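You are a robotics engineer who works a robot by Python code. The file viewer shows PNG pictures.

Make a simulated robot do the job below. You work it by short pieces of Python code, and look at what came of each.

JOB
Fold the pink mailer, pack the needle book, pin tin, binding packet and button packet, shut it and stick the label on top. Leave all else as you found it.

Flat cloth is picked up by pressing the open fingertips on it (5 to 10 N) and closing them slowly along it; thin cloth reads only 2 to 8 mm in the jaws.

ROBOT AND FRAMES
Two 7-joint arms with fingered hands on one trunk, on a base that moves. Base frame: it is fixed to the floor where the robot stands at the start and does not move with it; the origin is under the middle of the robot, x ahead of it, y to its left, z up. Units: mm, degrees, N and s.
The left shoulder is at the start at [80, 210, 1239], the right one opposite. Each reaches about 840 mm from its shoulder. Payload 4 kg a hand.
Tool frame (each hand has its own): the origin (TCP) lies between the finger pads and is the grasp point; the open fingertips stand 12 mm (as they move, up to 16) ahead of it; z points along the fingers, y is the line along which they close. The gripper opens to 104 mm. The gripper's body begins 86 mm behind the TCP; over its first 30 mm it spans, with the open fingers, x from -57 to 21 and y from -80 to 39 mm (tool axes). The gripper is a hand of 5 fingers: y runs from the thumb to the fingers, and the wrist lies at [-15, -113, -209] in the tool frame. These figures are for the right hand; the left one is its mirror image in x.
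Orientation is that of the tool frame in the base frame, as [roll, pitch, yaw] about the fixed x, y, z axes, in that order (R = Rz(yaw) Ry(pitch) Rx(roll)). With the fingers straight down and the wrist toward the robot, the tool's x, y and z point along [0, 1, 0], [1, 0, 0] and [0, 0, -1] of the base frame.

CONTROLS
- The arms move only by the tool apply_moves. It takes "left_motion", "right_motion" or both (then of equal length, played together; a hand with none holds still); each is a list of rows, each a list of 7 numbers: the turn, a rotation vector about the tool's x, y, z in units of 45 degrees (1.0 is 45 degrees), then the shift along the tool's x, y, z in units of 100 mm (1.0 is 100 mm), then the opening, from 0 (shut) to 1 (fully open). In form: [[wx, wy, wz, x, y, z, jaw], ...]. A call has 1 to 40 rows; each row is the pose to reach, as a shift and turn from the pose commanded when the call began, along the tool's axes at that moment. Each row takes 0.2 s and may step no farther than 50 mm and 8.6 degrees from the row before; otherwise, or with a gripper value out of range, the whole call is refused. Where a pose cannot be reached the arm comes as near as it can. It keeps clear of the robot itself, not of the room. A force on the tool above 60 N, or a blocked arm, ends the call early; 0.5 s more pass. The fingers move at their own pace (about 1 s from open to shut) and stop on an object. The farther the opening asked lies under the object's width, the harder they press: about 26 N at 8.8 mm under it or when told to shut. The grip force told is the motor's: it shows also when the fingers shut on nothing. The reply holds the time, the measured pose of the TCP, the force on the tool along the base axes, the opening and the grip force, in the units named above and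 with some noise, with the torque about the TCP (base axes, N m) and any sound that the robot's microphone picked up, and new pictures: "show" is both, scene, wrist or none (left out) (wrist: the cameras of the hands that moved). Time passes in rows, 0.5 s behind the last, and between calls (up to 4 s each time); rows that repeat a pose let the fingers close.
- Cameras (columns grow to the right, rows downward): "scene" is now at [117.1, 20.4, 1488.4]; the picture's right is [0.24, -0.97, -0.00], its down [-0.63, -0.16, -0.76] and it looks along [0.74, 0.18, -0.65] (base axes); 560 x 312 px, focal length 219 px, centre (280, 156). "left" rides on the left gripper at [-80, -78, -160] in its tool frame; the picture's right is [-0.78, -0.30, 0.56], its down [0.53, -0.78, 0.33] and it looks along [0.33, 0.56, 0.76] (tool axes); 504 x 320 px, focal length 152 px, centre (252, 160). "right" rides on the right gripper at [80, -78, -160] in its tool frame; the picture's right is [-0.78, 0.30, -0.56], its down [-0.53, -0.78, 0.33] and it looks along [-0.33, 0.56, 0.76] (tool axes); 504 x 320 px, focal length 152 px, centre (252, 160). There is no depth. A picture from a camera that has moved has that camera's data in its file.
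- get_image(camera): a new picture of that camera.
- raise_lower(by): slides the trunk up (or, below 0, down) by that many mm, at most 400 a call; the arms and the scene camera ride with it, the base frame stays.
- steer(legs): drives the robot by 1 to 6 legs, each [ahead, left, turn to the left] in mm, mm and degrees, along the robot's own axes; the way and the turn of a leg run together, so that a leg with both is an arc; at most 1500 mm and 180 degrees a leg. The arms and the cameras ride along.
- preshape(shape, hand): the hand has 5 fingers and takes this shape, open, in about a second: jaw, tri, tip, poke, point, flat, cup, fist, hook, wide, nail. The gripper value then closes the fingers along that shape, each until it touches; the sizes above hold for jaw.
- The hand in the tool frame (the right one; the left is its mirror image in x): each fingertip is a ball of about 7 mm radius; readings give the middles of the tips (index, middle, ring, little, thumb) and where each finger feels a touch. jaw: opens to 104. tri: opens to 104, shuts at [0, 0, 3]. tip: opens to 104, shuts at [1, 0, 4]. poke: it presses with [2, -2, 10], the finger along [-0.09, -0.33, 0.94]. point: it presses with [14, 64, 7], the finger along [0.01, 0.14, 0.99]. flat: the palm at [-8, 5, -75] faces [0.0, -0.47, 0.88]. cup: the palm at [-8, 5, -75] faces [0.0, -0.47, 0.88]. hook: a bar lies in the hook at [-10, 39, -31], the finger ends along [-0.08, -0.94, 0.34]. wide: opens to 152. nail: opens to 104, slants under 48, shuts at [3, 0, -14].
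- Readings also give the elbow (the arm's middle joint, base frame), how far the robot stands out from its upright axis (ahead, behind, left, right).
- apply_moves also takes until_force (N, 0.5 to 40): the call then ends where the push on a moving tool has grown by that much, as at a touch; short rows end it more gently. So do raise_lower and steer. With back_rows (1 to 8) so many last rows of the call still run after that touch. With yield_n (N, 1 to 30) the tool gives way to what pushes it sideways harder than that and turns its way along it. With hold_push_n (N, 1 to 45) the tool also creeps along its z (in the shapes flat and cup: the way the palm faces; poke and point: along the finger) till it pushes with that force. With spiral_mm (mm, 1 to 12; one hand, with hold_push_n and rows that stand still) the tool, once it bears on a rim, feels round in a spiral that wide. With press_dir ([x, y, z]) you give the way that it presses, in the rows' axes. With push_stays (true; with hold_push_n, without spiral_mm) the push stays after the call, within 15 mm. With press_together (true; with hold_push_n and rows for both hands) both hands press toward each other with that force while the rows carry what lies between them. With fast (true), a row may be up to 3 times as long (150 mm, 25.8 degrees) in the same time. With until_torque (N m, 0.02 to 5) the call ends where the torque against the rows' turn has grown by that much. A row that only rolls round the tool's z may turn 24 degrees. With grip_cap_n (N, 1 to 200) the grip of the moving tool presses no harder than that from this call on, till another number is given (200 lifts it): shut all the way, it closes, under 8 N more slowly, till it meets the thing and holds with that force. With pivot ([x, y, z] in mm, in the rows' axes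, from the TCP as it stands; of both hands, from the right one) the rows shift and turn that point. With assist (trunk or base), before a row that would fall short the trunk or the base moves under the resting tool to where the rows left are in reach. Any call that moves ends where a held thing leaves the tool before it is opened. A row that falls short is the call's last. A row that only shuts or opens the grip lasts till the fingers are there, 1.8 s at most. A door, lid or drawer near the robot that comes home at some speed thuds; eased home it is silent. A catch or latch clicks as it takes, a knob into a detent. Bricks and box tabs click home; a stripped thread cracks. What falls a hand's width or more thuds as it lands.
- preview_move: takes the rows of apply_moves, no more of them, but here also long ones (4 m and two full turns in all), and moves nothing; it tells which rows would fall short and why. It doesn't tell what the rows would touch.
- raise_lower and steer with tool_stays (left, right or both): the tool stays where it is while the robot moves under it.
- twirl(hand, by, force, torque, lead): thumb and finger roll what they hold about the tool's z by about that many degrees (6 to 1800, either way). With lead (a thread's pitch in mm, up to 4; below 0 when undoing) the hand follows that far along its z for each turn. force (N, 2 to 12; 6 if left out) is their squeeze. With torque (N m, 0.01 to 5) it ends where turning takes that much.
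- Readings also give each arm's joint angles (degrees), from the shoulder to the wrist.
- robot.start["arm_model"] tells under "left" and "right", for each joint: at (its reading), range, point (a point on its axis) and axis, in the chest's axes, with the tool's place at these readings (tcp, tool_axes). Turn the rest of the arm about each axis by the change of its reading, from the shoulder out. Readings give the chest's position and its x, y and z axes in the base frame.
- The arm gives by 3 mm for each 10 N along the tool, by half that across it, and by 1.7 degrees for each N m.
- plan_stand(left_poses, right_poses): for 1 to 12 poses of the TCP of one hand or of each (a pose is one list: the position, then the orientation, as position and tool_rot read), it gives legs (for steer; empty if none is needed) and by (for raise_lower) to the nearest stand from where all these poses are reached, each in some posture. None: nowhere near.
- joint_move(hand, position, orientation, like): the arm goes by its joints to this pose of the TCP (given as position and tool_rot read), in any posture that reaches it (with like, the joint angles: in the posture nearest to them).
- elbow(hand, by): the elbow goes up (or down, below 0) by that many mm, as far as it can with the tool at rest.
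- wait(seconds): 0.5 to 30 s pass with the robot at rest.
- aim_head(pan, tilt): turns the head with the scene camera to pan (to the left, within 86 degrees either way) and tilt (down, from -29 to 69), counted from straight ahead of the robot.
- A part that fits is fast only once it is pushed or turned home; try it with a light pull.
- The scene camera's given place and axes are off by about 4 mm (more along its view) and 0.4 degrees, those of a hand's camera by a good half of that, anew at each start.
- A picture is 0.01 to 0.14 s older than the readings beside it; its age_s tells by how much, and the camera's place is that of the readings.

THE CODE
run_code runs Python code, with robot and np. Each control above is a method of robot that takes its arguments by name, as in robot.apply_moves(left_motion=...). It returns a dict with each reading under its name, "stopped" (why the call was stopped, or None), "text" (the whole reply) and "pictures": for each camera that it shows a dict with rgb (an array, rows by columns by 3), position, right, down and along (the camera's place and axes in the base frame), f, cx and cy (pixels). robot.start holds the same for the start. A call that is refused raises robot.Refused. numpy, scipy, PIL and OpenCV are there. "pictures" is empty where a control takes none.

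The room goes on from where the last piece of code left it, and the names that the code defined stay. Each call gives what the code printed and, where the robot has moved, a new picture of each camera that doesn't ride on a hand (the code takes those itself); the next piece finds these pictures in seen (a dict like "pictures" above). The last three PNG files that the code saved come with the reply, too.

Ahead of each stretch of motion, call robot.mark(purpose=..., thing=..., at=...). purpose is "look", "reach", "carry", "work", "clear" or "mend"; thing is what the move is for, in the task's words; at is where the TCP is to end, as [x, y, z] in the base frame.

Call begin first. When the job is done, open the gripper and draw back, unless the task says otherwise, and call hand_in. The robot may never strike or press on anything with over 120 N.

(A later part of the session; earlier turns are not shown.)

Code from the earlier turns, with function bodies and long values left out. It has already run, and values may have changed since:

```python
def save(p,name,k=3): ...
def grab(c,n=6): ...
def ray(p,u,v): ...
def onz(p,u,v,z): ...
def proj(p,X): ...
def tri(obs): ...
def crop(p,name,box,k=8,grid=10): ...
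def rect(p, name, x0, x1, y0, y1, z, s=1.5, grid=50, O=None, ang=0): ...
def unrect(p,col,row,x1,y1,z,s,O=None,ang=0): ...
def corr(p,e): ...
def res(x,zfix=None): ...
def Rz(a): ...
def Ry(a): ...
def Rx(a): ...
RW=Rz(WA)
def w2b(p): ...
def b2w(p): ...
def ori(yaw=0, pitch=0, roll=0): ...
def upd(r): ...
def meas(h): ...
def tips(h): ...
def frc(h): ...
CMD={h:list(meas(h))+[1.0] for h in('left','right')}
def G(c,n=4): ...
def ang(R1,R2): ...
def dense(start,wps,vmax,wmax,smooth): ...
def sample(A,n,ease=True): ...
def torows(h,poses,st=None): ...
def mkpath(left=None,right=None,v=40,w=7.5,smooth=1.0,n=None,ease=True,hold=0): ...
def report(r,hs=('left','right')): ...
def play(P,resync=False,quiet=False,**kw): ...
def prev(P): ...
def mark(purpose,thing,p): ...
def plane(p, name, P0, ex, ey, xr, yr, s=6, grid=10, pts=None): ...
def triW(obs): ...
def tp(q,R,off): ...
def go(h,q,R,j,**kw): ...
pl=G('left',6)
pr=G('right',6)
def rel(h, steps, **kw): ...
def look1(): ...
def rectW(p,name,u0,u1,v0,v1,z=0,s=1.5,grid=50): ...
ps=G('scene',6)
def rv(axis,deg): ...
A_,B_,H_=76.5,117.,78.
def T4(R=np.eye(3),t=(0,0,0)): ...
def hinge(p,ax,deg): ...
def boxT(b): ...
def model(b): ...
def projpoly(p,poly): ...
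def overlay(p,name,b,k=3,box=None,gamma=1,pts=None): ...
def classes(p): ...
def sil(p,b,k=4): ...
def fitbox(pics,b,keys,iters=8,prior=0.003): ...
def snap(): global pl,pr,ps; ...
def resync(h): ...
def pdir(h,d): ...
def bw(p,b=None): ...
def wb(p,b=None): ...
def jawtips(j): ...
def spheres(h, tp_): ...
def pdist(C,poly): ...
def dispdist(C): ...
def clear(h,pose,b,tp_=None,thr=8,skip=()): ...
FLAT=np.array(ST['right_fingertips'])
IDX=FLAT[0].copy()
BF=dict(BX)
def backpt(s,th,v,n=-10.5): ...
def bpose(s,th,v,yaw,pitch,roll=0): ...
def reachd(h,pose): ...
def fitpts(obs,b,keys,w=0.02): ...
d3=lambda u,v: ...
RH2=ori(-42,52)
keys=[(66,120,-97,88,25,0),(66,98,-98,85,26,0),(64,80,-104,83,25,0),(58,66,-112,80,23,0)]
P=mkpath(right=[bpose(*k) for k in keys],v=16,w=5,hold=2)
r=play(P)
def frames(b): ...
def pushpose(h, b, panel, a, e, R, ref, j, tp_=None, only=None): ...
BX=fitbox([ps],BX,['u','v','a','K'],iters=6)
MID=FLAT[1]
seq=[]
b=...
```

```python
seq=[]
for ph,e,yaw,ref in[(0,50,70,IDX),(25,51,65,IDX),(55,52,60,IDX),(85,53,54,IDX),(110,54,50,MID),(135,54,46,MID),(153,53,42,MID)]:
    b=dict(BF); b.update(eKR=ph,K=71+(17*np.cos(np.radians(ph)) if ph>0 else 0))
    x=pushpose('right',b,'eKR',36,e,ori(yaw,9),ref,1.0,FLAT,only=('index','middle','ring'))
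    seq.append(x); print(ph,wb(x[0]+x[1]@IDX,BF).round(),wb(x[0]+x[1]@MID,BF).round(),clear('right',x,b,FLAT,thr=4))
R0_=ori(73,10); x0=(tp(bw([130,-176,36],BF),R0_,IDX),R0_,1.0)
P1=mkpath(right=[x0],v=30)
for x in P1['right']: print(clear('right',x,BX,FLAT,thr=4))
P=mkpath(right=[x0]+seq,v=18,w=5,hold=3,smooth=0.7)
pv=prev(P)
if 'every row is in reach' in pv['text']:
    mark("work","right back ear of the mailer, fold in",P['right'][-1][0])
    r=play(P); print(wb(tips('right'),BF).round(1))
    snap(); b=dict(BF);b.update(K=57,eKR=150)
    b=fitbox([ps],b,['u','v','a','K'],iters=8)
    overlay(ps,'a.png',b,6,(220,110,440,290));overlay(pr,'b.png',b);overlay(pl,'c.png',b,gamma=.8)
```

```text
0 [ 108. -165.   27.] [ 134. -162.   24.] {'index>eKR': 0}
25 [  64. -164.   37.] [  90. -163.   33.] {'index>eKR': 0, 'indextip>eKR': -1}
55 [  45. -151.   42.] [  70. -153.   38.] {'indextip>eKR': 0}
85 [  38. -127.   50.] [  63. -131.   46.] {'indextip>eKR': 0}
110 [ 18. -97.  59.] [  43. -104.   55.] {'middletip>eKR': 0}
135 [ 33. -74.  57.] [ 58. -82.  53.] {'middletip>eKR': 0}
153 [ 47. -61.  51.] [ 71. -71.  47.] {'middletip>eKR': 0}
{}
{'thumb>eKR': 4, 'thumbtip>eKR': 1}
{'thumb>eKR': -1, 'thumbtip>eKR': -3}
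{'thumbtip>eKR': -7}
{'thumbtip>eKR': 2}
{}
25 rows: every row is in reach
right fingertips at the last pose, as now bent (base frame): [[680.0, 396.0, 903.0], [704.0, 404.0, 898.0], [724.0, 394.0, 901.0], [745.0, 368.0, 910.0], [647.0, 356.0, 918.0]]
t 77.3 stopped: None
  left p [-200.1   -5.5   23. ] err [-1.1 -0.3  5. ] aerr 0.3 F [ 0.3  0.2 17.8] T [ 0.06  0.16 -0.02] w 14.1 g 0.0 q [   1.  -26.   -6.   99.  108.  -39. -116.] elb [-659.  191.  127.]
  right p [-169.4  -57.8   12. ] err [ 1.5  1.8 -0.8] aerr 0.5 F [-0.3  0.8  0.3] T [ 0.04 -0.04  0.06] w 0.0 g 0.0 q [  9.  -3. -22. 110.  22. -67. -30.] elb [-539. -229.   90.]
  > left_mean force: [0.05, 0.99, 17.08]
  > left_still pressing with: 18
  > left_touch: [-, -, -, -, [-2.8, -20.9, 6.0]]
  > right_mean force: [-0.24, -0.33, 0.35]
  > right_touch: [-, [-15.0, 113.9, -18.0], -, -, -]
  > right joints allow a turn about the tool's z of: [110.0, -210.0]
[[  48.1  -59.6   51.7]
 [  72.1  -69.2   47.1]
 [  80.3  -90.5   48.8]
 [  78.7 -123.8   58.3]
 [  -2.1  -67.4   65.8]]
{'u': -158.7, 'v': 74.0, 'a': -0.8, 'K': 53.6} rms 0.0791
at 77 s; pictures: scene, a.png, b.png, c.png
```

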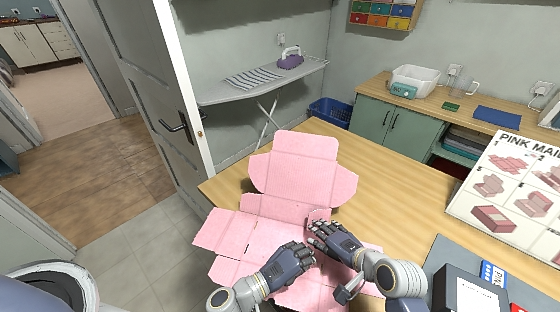

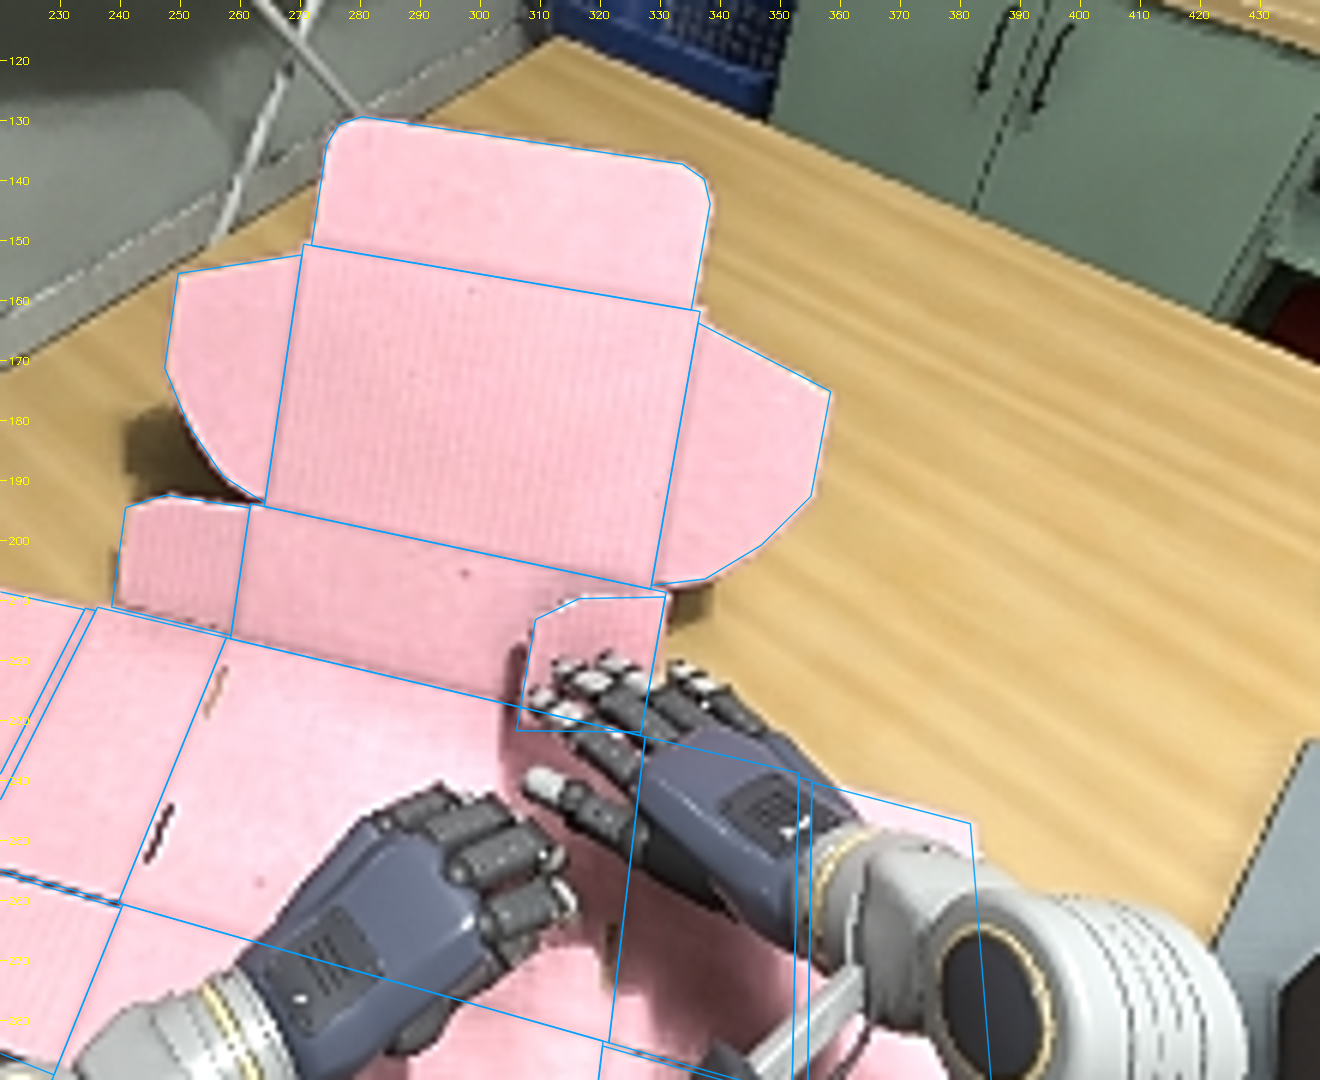

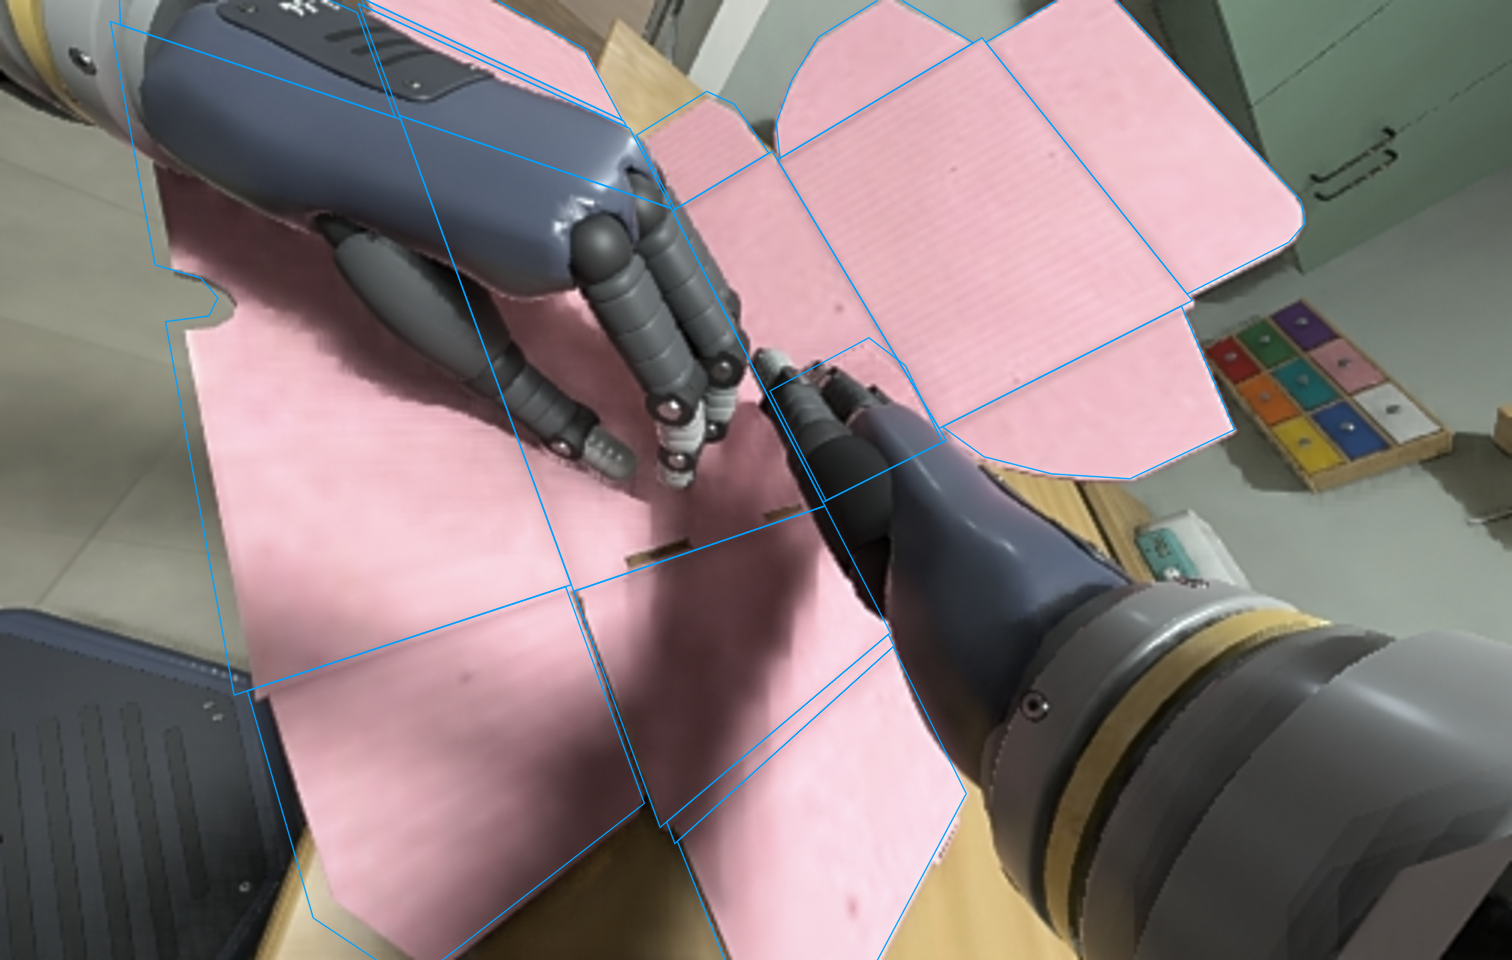

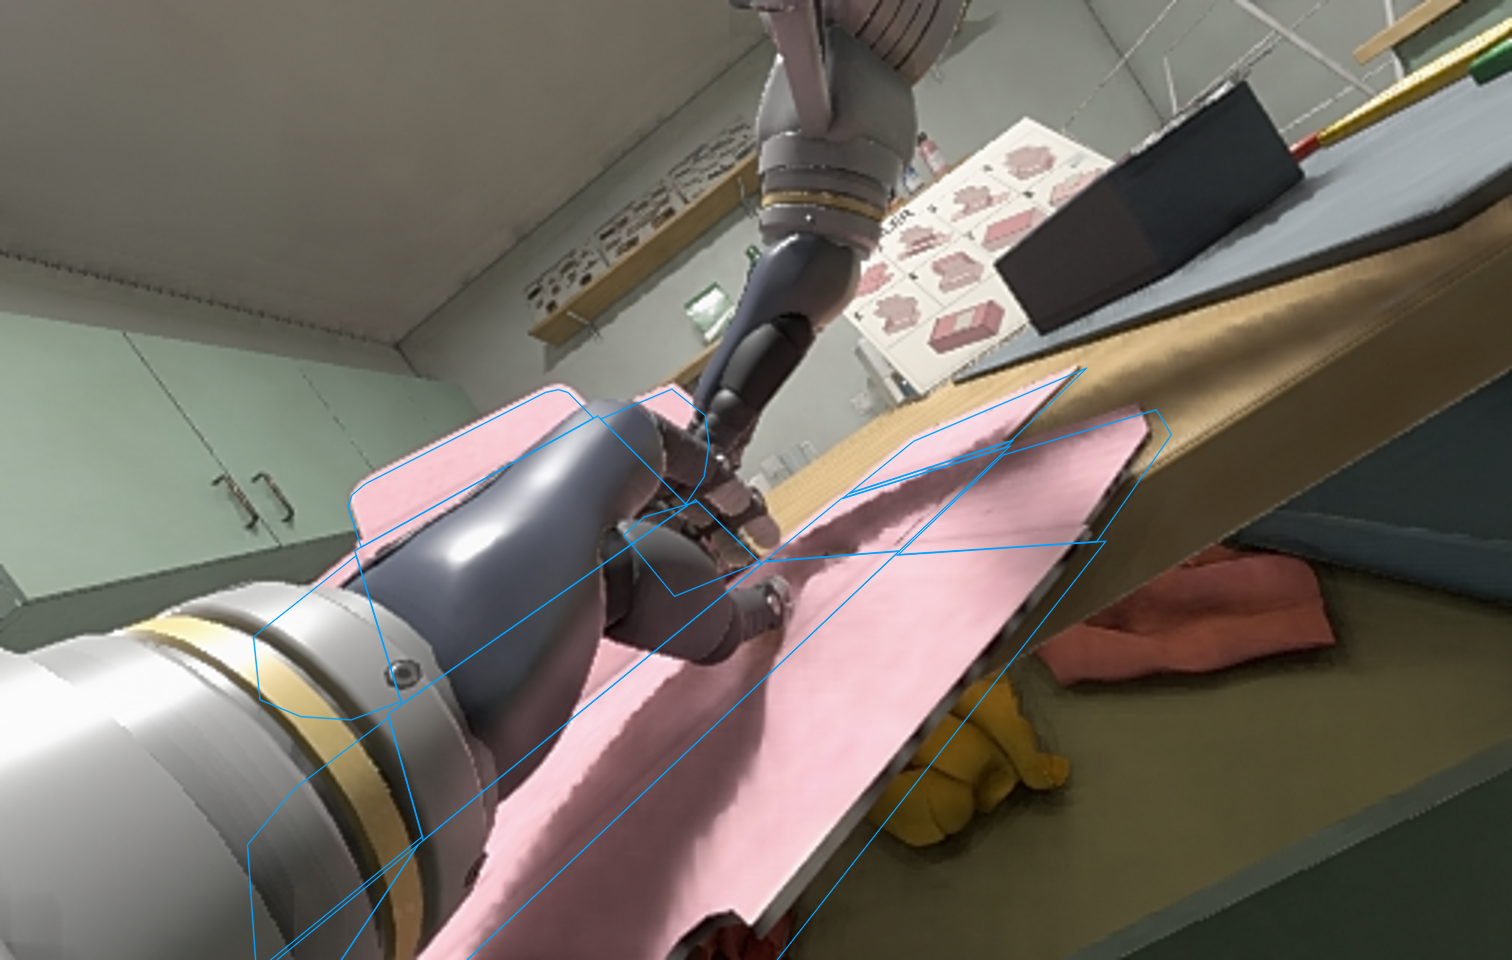

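```python
BF.update(u=-158.3,v=73.3,a=-0.8)
def sweepcheck(h,poses,b,tp_=None,thr=5,skip=()):
    w={}
    for i,x in enumerate(poses):
        for k,v in clear(h,x,b,tp_,thr,skip).items():
            if v<w.get(k,(99,))[0]: w[k]=(v,i)
    print(h,len(poses),'rows; near:',w)
def cat(*Ps):
    return {h:sum([P[h] for P in Ps],[]) for h in Ps[0]}
def pad(P):
    n=max(len(v) for v in P.values())
    return {h:v+[v[-1]]*(n-len(v)) for h,v in P.items()}
LTIP=np.array([-6.,13,3])
bE=dict(BF);bE.update(K=71,eKR=85)
seqL=[]
for ph,e,yaw in[(0,52,-80),(25,52,-76),(55,52,-68),(85,53,-58),(110,55,-50),(135,56,-42),(154,56,-36)]:
    b=dict(bE); b.update(eKL=ph,K=71+(17*np.cos(np.radians(ph)) if ph>0 else 0))
    x=pushpose('left',b,'eKL',36,e,ori(yaw,56),np.array([0,5,3.]),0.05,only=('indextip','middletip','ringtip','thumbtip'))
    seqL.append(x); print(ph,wb(x[0],BF).round(),clear('left',x,b,thr=4))
# right: let the ear back, rise
rb=[]
for ph,e,yaw in[(125,56,47),(95,58,52),(68,60,56)]:
    b=dict(BF); b.update(eKR=ph,K=min(71,71+17*np.cos(np.radians(ph))))
    rb.append(pushpose('right',b,'eKR',38,e,ori(yaw,9),MID,1.0,FLAT,only=('index','middle','ring')))
Rup=ori(72,0); up=(bw([0,-140,125],BF),Rup,1.0)
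PR=mkpath(right=rb+[(rb[-1][0]+[-12,-12,70],ori(62,5),1.0),up],v=24,smooth=0.7)
sweepcheck('right',PR['right'][5:],bE,FLAT); print(clear('right',up,bE,None,20))
resync('left')
RLe=seqL[0][1]; st=(seqL[0][0]+[14,4,0],RLe,0.05)
PL=mkpath(left=[(CMD['left'][0]+[-4,4,35],RH2,0.08),(bw([20,205,62],BF),ori(-70,55),0.05),(bw([112,232,46],BF),RLe,0.05),st],v=40,smooth=0.8)
sweepcheck('left',PL['left'][1:],bE)
P=pad({'right':PR['right'],'left':[CMD['left']]*4+PL['left']}); prev(P);
```

```text
0 [104. 172.  26.] {'index>eKL': -7, 'indextip>eKL': 0}
25 [ 69. 173.  34.] {'index>eKL': -1, 'indextip>eKL': 0}
55 [ 47. 161.  39.] {'index>eKL': 1, 'indextip>eKL': 0}
85 [ 35. 138.  47.] {'indextip>eKL': 0}
110 [ 37. 111.  54.] {'indextip>eKL': 0}
135 [51. 86. 53.] {'indextip>eKL': 0, 'middletip>eKL': 2, 'thumbtip>eKL': 4}
154 [65. 72. 46.] {'indextip>eKL': 1, 'middletip>eKL': 0, 'ringtip>eKL': 3, 'thumbtip>eKL': 1}
right 9 rows; near: {}
{}
left 13 rows; near: {'index>eKL': (3, 12)}
18 rows: left hand would fall short: row 15, 16, 17, 18 (row 15: joint 4, 6 at its end (1 is at the shoulder); short by 9.0 mm and 1.0 degrees; the last pose is in reach with the trunk moved by -200.0 mm; with assist the robot looks for a place from which the rows are in reach)
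left fingertips at the last pose, as now bent (base frame): [[575.0, 607.0, 880.0], [586.0, 620.0, 881.0], [593.0, 635.0, 883.0], [595.0, 652.0, 891.0], [566.0, 621.0, 859.0]]
right fingertips at the last pose, as now bent (base frame): [[645.0, 388.0, 1002.0], [662.0, 406.0, 996.0], [685.0, 408.0, 1000.0], [715.0, 398.0, 1013.0], [635.0, 340.0, 1024.0]]
at 77 s; pictures: scene
```

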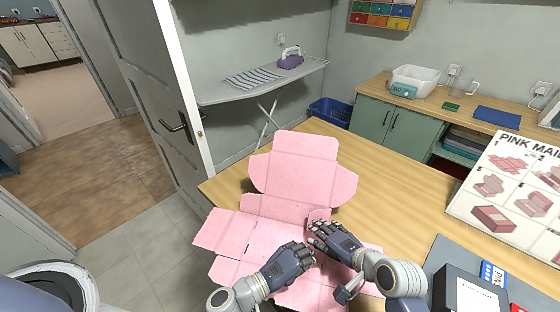

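```python
def planL():
    seq=[]
    for ph,e,yaw,pit in[(0,52,-64,50),(25,52,-64,51),(55,52,-62,53),(85,53,-56,55),(110,55,-50,56),(135,56,-42,56),(154,56,-36,56)]:
        b=dict(bE); b.update(eKL=ph,K=71+(17*np.cos(np.radians(ph)) if ph>0 else 0))
        x=pushpose('left',b,'eKL',36,e,ori(yaw,pit),np.array([0,5,3.]),0.05,only=('index','middle','ring','thumb'))
        seq.append(x); print(ph,wb(x[0],BF).round(),round(reachd('left',x)),clear('left',x,b,thr=4))
    return seq
seqL=planL()
RLe=seqL[0][1]; st=(seqL[0][0]+[9,6,3],RLe,0.05)
PL=mkpath(left=[(CMD['left'][0]+[-4,4,35],RH2,0.08),(bw([15,205,62],BF),ori(-55,52),0.05),(bw([105,222,44],BF),RLe,0.05),st],v=40,smooth=0.8)
sweepcheck('left',PL['left'][1:],bE)
P=pad({'right':PR['right'],'left':[CMD['left']]*4+PL['left']}); pv=prev(P)
if 'every row is in reach' in pv['text']:
    mark("reach","left back ear of the mailer",st[0])
    r=play(P)
    r=robot.preshape(shape='jaw',hand='right'); upd(r)
    snap(); b=dict(bE)
    b=fitbox([ps],b,['u','v','a','K'],iters=8); BX=b
    overlay(ps,'a.png',b,5,(170,110,440,310));overlay(pr,'b.png',b);overlay(pl,'c.png',b,gamma=.8)
```

```text
0 [117. 171.  21.] 566 {'index>eKL': 0, 'thumbtip>table': 4}
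25 [ 70. 174.  34.] 531 {'index>eKL': 0, 'indextip>eKL': 2}
55 [ 46. 161.  39.] 507 {'index>eKL': 0, 'indextip>eKL': 0}
85 [ 35. 138.  47.] 470 {'indextip>eKL': 0}
110 [ 37. 111.  54.] 440 {'indextip>eKL': 0}
135 [51. 86. 53.] 416 {'indextip>eKL': 0, 'middletip>eKL': 2, 'thumbtip>eKL': 4}
154 [65. 72. 46.] 410 {'indextip>eKL': 1, 'middletip>eKL': 0, 'ringtip>eKL': 3, 'thumbtip>eKL': 1}
left 13 rows; near: {}
18 rows: every row is in reach
left fingertips at the last pose, as now bent (base frame): [[584.0, 616.0, 877.0], [591.0, 631.0, 878.0], [594.0, 647.0, 881.0], [592.0, 664.0, 890.0], [570.0, 628.0, 858.0]]
right fingertips at the last pose, as now bent (base frame): [[645.0, 388.0, 1002.0], [662.0, 406.0, 996.0], [685.0, 408.0, 1000.0], [715.0, 398.0, 1013.0], [635.0, 340.0, 1024.0]]
t 82.0 stopped: None
  left p [-29.  251.2  20.9] err [ 0.5  2.2 -4.8] aerr 0.5 F [ 0.2 -0.6 -0.9] T [ 0.   -0.03 -0.03] w 7.3 g 0.1 q [  28.   43.   26.   28.   63. -103. -112.] elb [-335.  277.  156.]
  right p [-157.8  -67.7  126.4] err [ 2.4 -1.  -0.1] aerr 0.5 F [-0.7  0.4  0.1] T [0.01 0.03 0.01] w 0.0 g 0.1 q [   8.   29.  -19.  106.   43. -106.  -38.] elb [-379. -251.  119.]
  > left joints allow a turn about the tool's z of: [20.0, -260.0]
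  > right joints allow a turn about the tool's z of: [250.0, -170.0]
{'u': -158.9, 'v': 57.8, 'a': -3.5, 'K': 53.4} rms 0.0922
at 83 s; pictures: scene, a.png, b.png, c.png
```

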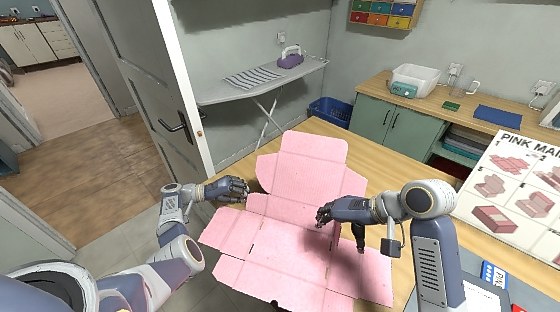

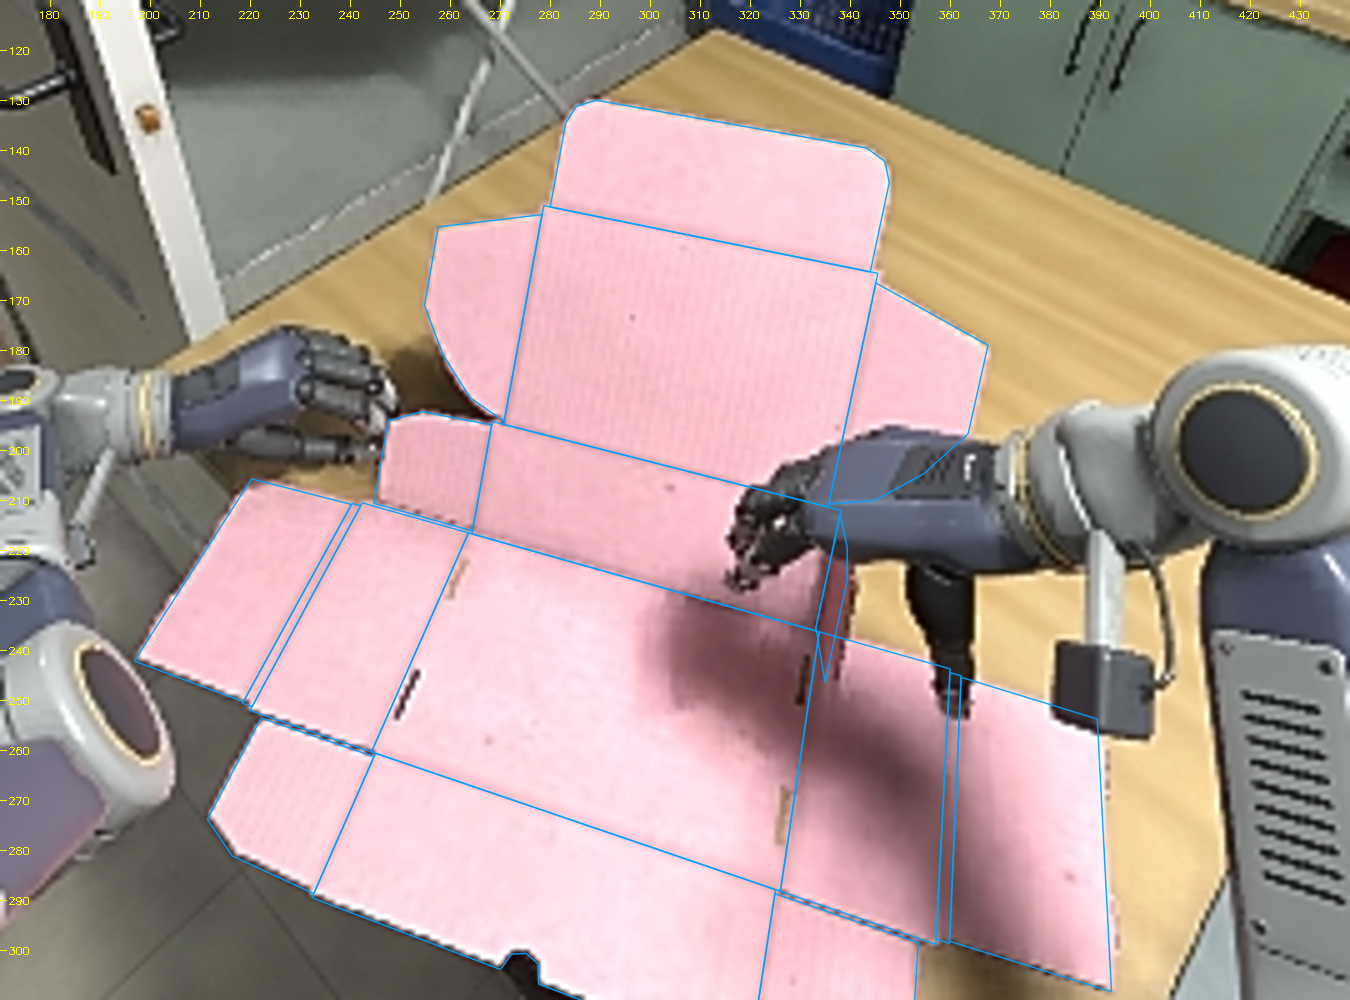

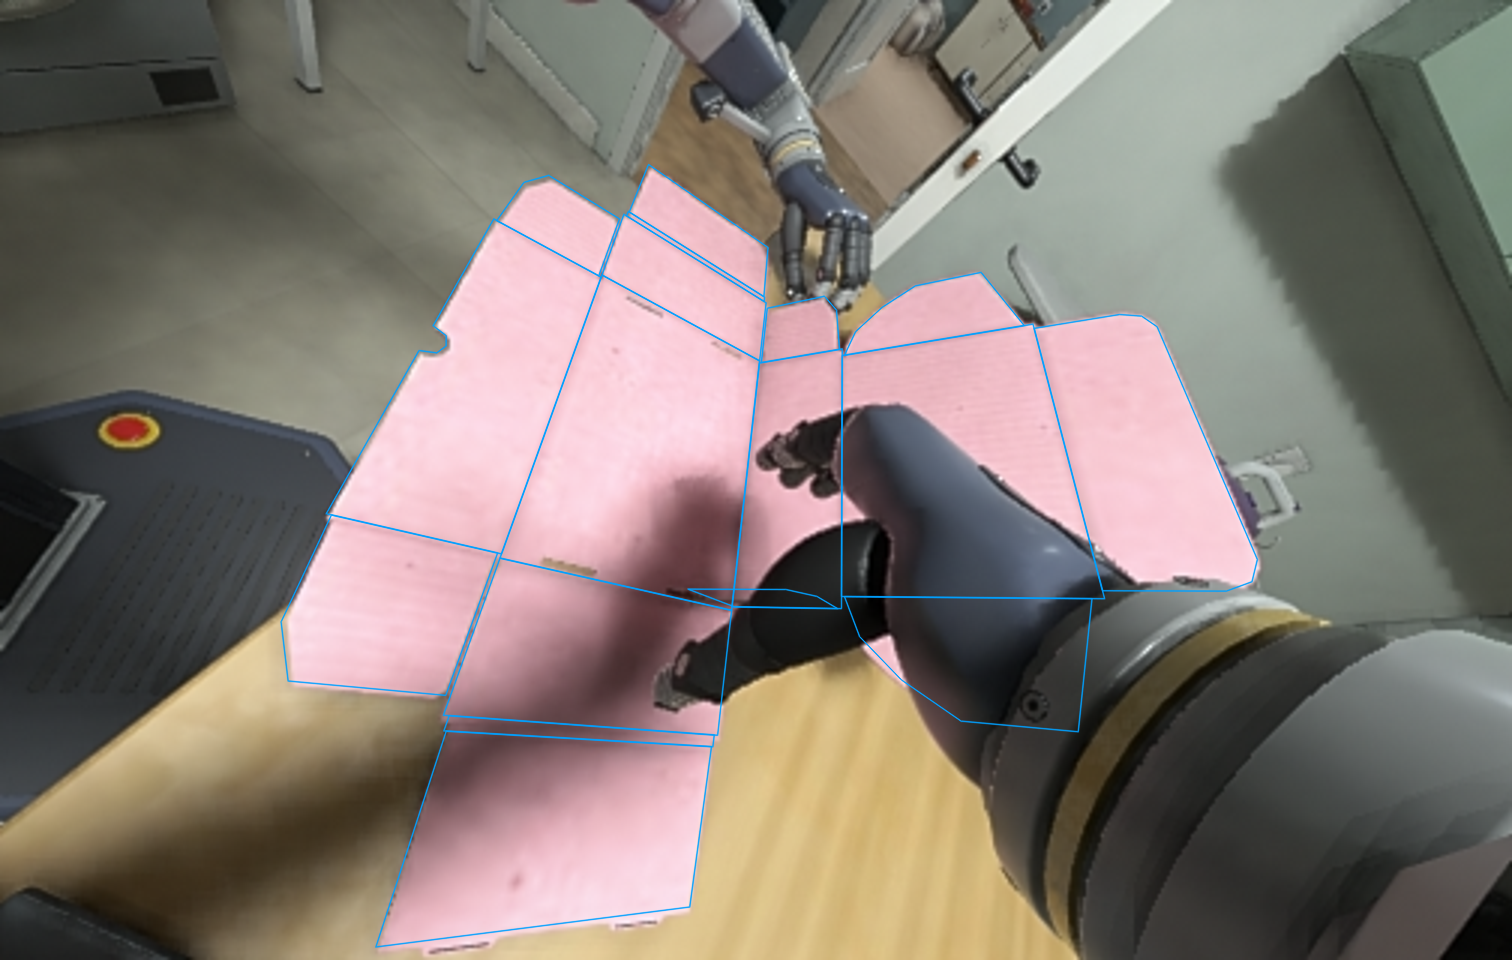

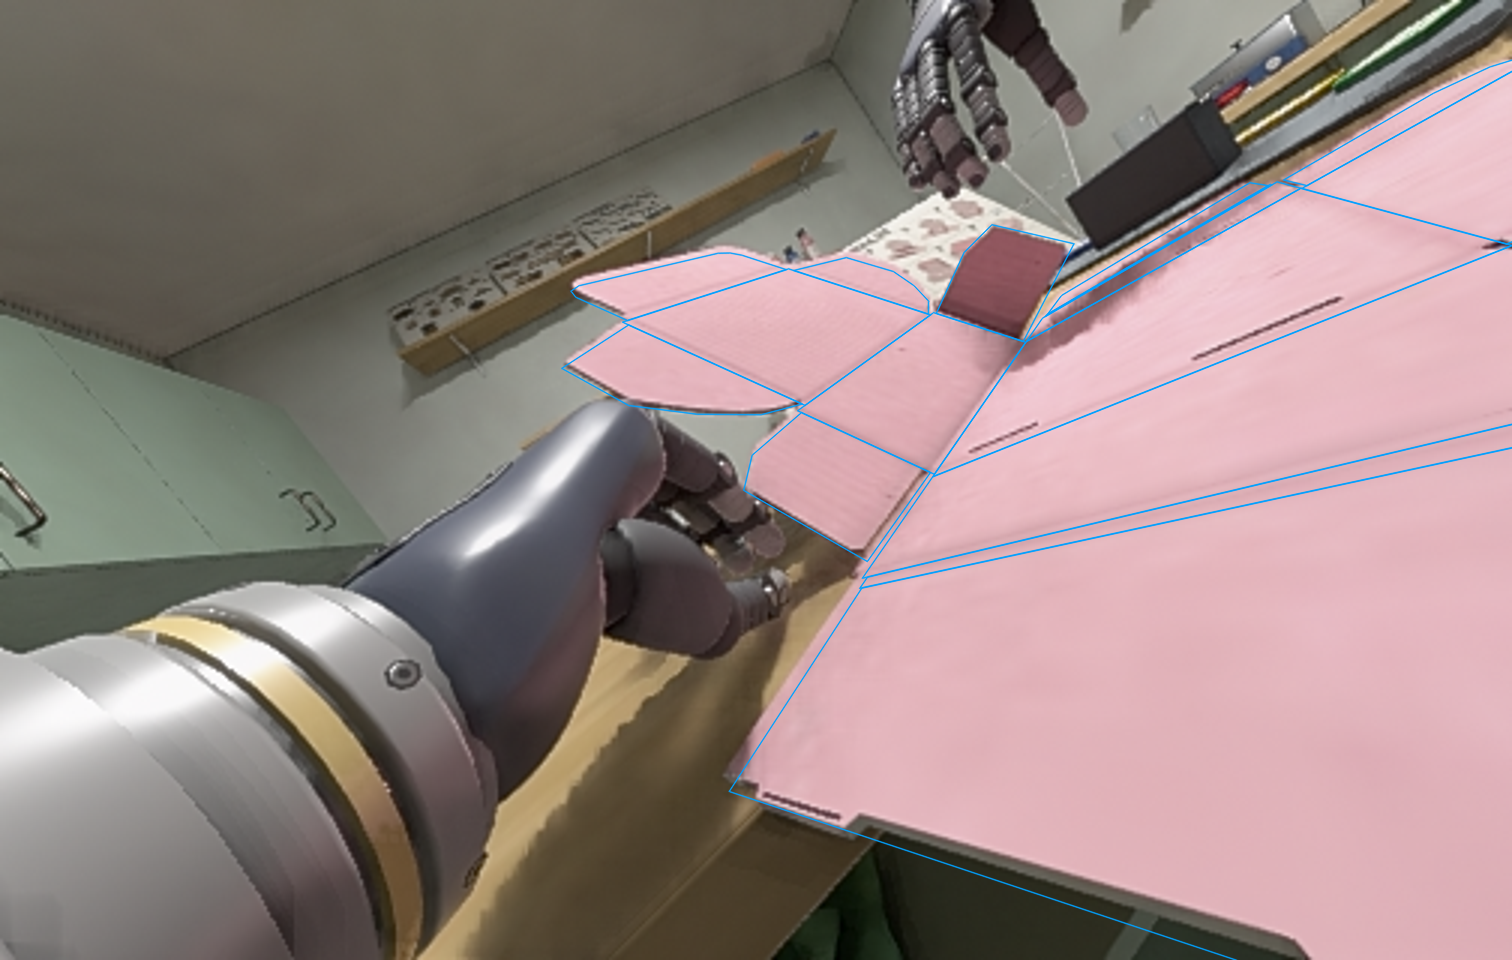

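```python
BF.update(u=BX['u'],v=BX['v'],a=BX['a']); BX['eKR']=80
def bori(yaw=0,pitch=0,roll=0,b=None): return Rz((b or BF)['a'])@ori(yaw,pitch,roll)
resync('left')
RHr=bori(78,0); p1=bw([14,-25,17],BF)
P=mkpath(right=[(bw([10,-60,105],BF),RHr,0.45),(p1+[0,0,35],RHr,0.15),(p1,RHr,0.15)],v=35)
sweepcheck('right',P['right'],BX)
for K in(71,88):
    b=dict(BX);b.update(K=K,F=150); print(clear('right',(p1-[0,0,3.5],RHr,.15),b,thr=8))
def pinchK(h,ph,Kop,e=42,s=56,j=None,back=0,roll=73):
    sg=1 if h=='left' else -1
    t=np.radians(ph); a=e*np.sin(t)-10.5*np.cos(t)-back; c=-e*np.cos(t)-10.5*np.sin(t)
    k=np.radians(Kop); q=bw([A_+s*np.cos(k)-a*np.sin(k),sg*(114.5-c),s*np.sin(k)+a*np.cos(k)],BF)
    R=Rz(BF['a'])@Ry(6)@ori(0,0,-sg*roll)
    if j is None: j=(a+10.5-15)/103
    th=jawtips(j)[4]*[-sg,1,1]
    return (tp(q,R,th),R,j)
keys=[(0,53,dict(back=6,j=.5,s=62)),(12,70,dict(j=.5)),(25,84,dict(j=.5)),(55,82,dict(j=.52)),(85,76,dict(j=.55)),(110,78,dict(j=.48)),(135,81,dict()),(155,82,dict()),(168,82,dict())]
seq=[]
for ph,K,kw in keys:
    x=pinchK('left',ph,K,**kw); b=dict(BX);b.update(K=K,eKL=ph); seq.append(x)
    print(ph,wb(x[0],BF).round(),round(x[2],2),round(reachd('left',x)),clear('left',x,b,thr=4))
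PL=mkpath(left=[(CMD['left'][0]+[2,22,22],Rz(BF['a'])@ori(-35,28,-38),0.25),(seq[0][0]+[0,22,4],seq[0][1],0.5),seq[0]],v=25)
sweepcheck('left',PL['left'],BX)
prev(pad({'right':P['right'],'left':PL['left']+mkpath(left=[],right=None,n=1).get('left',[]) if False else PL['left']+seq[1:]}));
```

```text
right 7 rows; near: {'thumbtip>bottom': (4, 6)}
{'indextip>bottom': 2, 'middletip>bottom': 2, 'ringtip>bottom': 6, 'thumbtip>bottom': 1, 'thumb>front': 4, 'indextip>table': 4, 'middletip>table': 4, 'thumbtip>table': 3}
{'indextip>bottom': 2, 'middletip>bottom': 2, 'ringtip>bottom': 6, 'thumbtip>bottom': 1, 'thumb>front': 4, 'little>back': 7, 'little>lid': 7, 'palm>lid': 7, 'indextip>table': 4, 'middletip>table': 4, 'thumbtip>table': 3}
0 [160. 159.  37.] 0.5 562 {'thumb>eKL': -4, 'thumbtip>eKL': 1, 'ringtip>table': 2, 'little>table': -5, 'littletip>table': -7}
12 [130. 160.  49.] 0.5 534 {'thumb>eKL': -4, 'thumbtip>eKL': -2}
25 [108. 159.  54.] 0.5 515 {'thumb>eKL': 3, 'thumbtip>eKL': 1}
55 [ 91. 150.  57.] 0.52 497 {'thumbtip>eKL': 0}
85 [ 86. 131.  61.] 0.55 483 {'thumbtip>eKL': 1}
110 [ 78. 112.  61.] 0.48 469 {'thumbtip>eKL': 1}
135 [73. 95. 59.] 0.32 459 {'indextip>back': 2, 'middletip>back': 3, 'thumbtip>eKL': 0}
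155 [77. 84. 58.] 0.22 458 {'indextip>back': 2, 'middletip>back': 3, 'thumbtip>eKL': 1}
168 [81. 78. 57.] 0.14 460 {'indextip>back': 2, 'middletip>back': 3, 'thumbtip>eKL': 0}
left 15 rows; near: {'index>eKL': (2, 0), 'indextip>eKL': (5, 0), 'thumbtip>table': (3, 0), 'thumbtip>eKL': (-2, 12), 'littletip>table': (-7, 14), 'thumb>eKL': (-4, 14), 'little>table': (-5, 14), 'ringtip>table': (2, 14)}
23 rows: every row is in reach
left fingertips at the last pose, as now bent (base frame): [[635.0, 509.0, 911.0], [631.0, 512.0, 895.0], [626.0, 518.0, 881.0], [616.0, 531.0, 869.0], [618.0, 498.0, 908.0]]
right fingertips at the last pose, as now bent (base frame): [[607.0, 438.0, 866.0], [621.0, 447.0, 865.0], [636.0, 455.0, 869.0], [652.0, 462.0, 890.0], [658.0, 335.0, 866.0]]
at 83 s; pictures: scene
```

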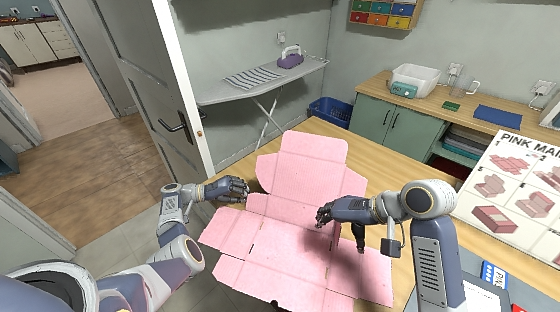

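```python
RHr=bori(82,0); p1=bw([16,-25,17],BF)
P=mkpath(right=[(bw([10,-60,105],BF),RHr,0.45),(p1+[0,0,35],RHr,0.15),(p1,RHr,0.15)],v=35)
keys=[(0,53,dict(back=14,j=.5,s=66,roll=58)),(12,70,dict(j=.5,s=58,roll=66)),(25,84,dict(j=.5,roll=72)),(55,82,dict(j=.52)),(85,76,dict(j=.55)),(110,78,dict(j=.48)),(135,81,dict()),(155,82,dict()),(168,82,dict())]
seq=[]
for ph,K,kw in keys:
    x=pinchK('left',ph,K,**kw); b=dict(BX);b.update(K=K,eKL=ph); seq.append(x)
    if ph<30: print(ph,wb(x[0],BF).round(),round(x[2],2),clear('left',x,b,thr=4))
PL=mkpath(left=[(CMD['left'][0]+[12,14,22],Rz(BF['a'])@ori(-30,25,-32),0.3),seq[0]],v=25)
sweepcheck('left',PL['left'],BX)
PP=pad({'right':P['right'],'left':PL['left']})
mark("reach","bottom of the mailer to hold it, and the left back ear",p1)
r=play(PP,quiet=True)
r=play({'right':[CMD['right']]*5},hold_push_n=16,push_stays=True)
print(wb(tips('right'),BF).round(1));print(wb(tips('left'),BF).round(1))
snap(); BX=fitbox([ps],BX,['u','v','a','K'],iters=6)
overlay(ps,'a.png',BX,5,(170,110,440,310));overlay(pl,'c.png',BX,gamma=.8);
```

```text
0 [169. 159.  36.] 0.5 {'thumb>eKL': 3, 'ringtip>table': 4, 'littletip>table': -1}
12 [131. 160.  51.] 0.5 {'thumb>eKL': -5, 'thumbtip>eKL': -3}
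25 [108. 159.  54.] 0.5 {'thumb>eKL': 3, 'thumbtip>eKL': 1}
left 13 rows; near: {'index>eKL': (2, 0), 'thumbtip>table': (3, 0), 'thumb>eKL': (-2, 10), 'thumbtip>eKL': (1, 9), 'littletip>table': (-1, 12), 'ringtip>table': (4, 12)}
t 87.7 stopped: None
  left p [ 18.6 206.   39.9] err [-1.1  0.2  2.6] aerr 0.7 F [-0.4  1.   6. ] T [ 0.18 -0.18  0.04] w 51.8 g 0.0 q [ 13.  42.  26.  47.  43. -85. -18.] elb [-323.  228.  155.]
  right p [-141.6   32.3   15.3] err [-0.1 -0.2  4.4] aerr 0.0 F [-0.8 -1.3 14.5] T [-0.24  0.1  -0.01] w 17.6 g 0.0 q [ -4.  26. -25.  84.  38. -82. -45.] elb [-391. -229.  111.]
  > left_mean force: [-1.39, 1.05, 5.03]
  > left_touch: [-, -, -, [46.4, 39.1, -5.3], -]
  > right_mean force: [0.74, -1.69, 12.77]
  > right_still pressing with: 16
  > right_touch: [[9.4, 15.4, 12.3], -, -, -, [3.8, -18.9, 12.4]]
  > right joints allow a turn about the tool's z of: [220.0, -140.0]
[[ 14.8  -8.   10.6]
 [ 31.7 -11.7  10.9]
 [ 49.2 -12.9  13.9]
 [ 63.9 -12.7  25. ]
 [ 16.4 -39.6  10.7]]
[[201.9 152.   38.5]
 [199.9 160.9  23.4]
 [198.7 173.7  11.1]
 [199.9 191.3   6.7]
 [133.7 156.5  38.8]]
{'u': -157.6, 'v': 46.2, 'a': -6.7, 'K': 54.2} rms 0.0882
at 88 s; pictures: scene, a.png, c.png
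```

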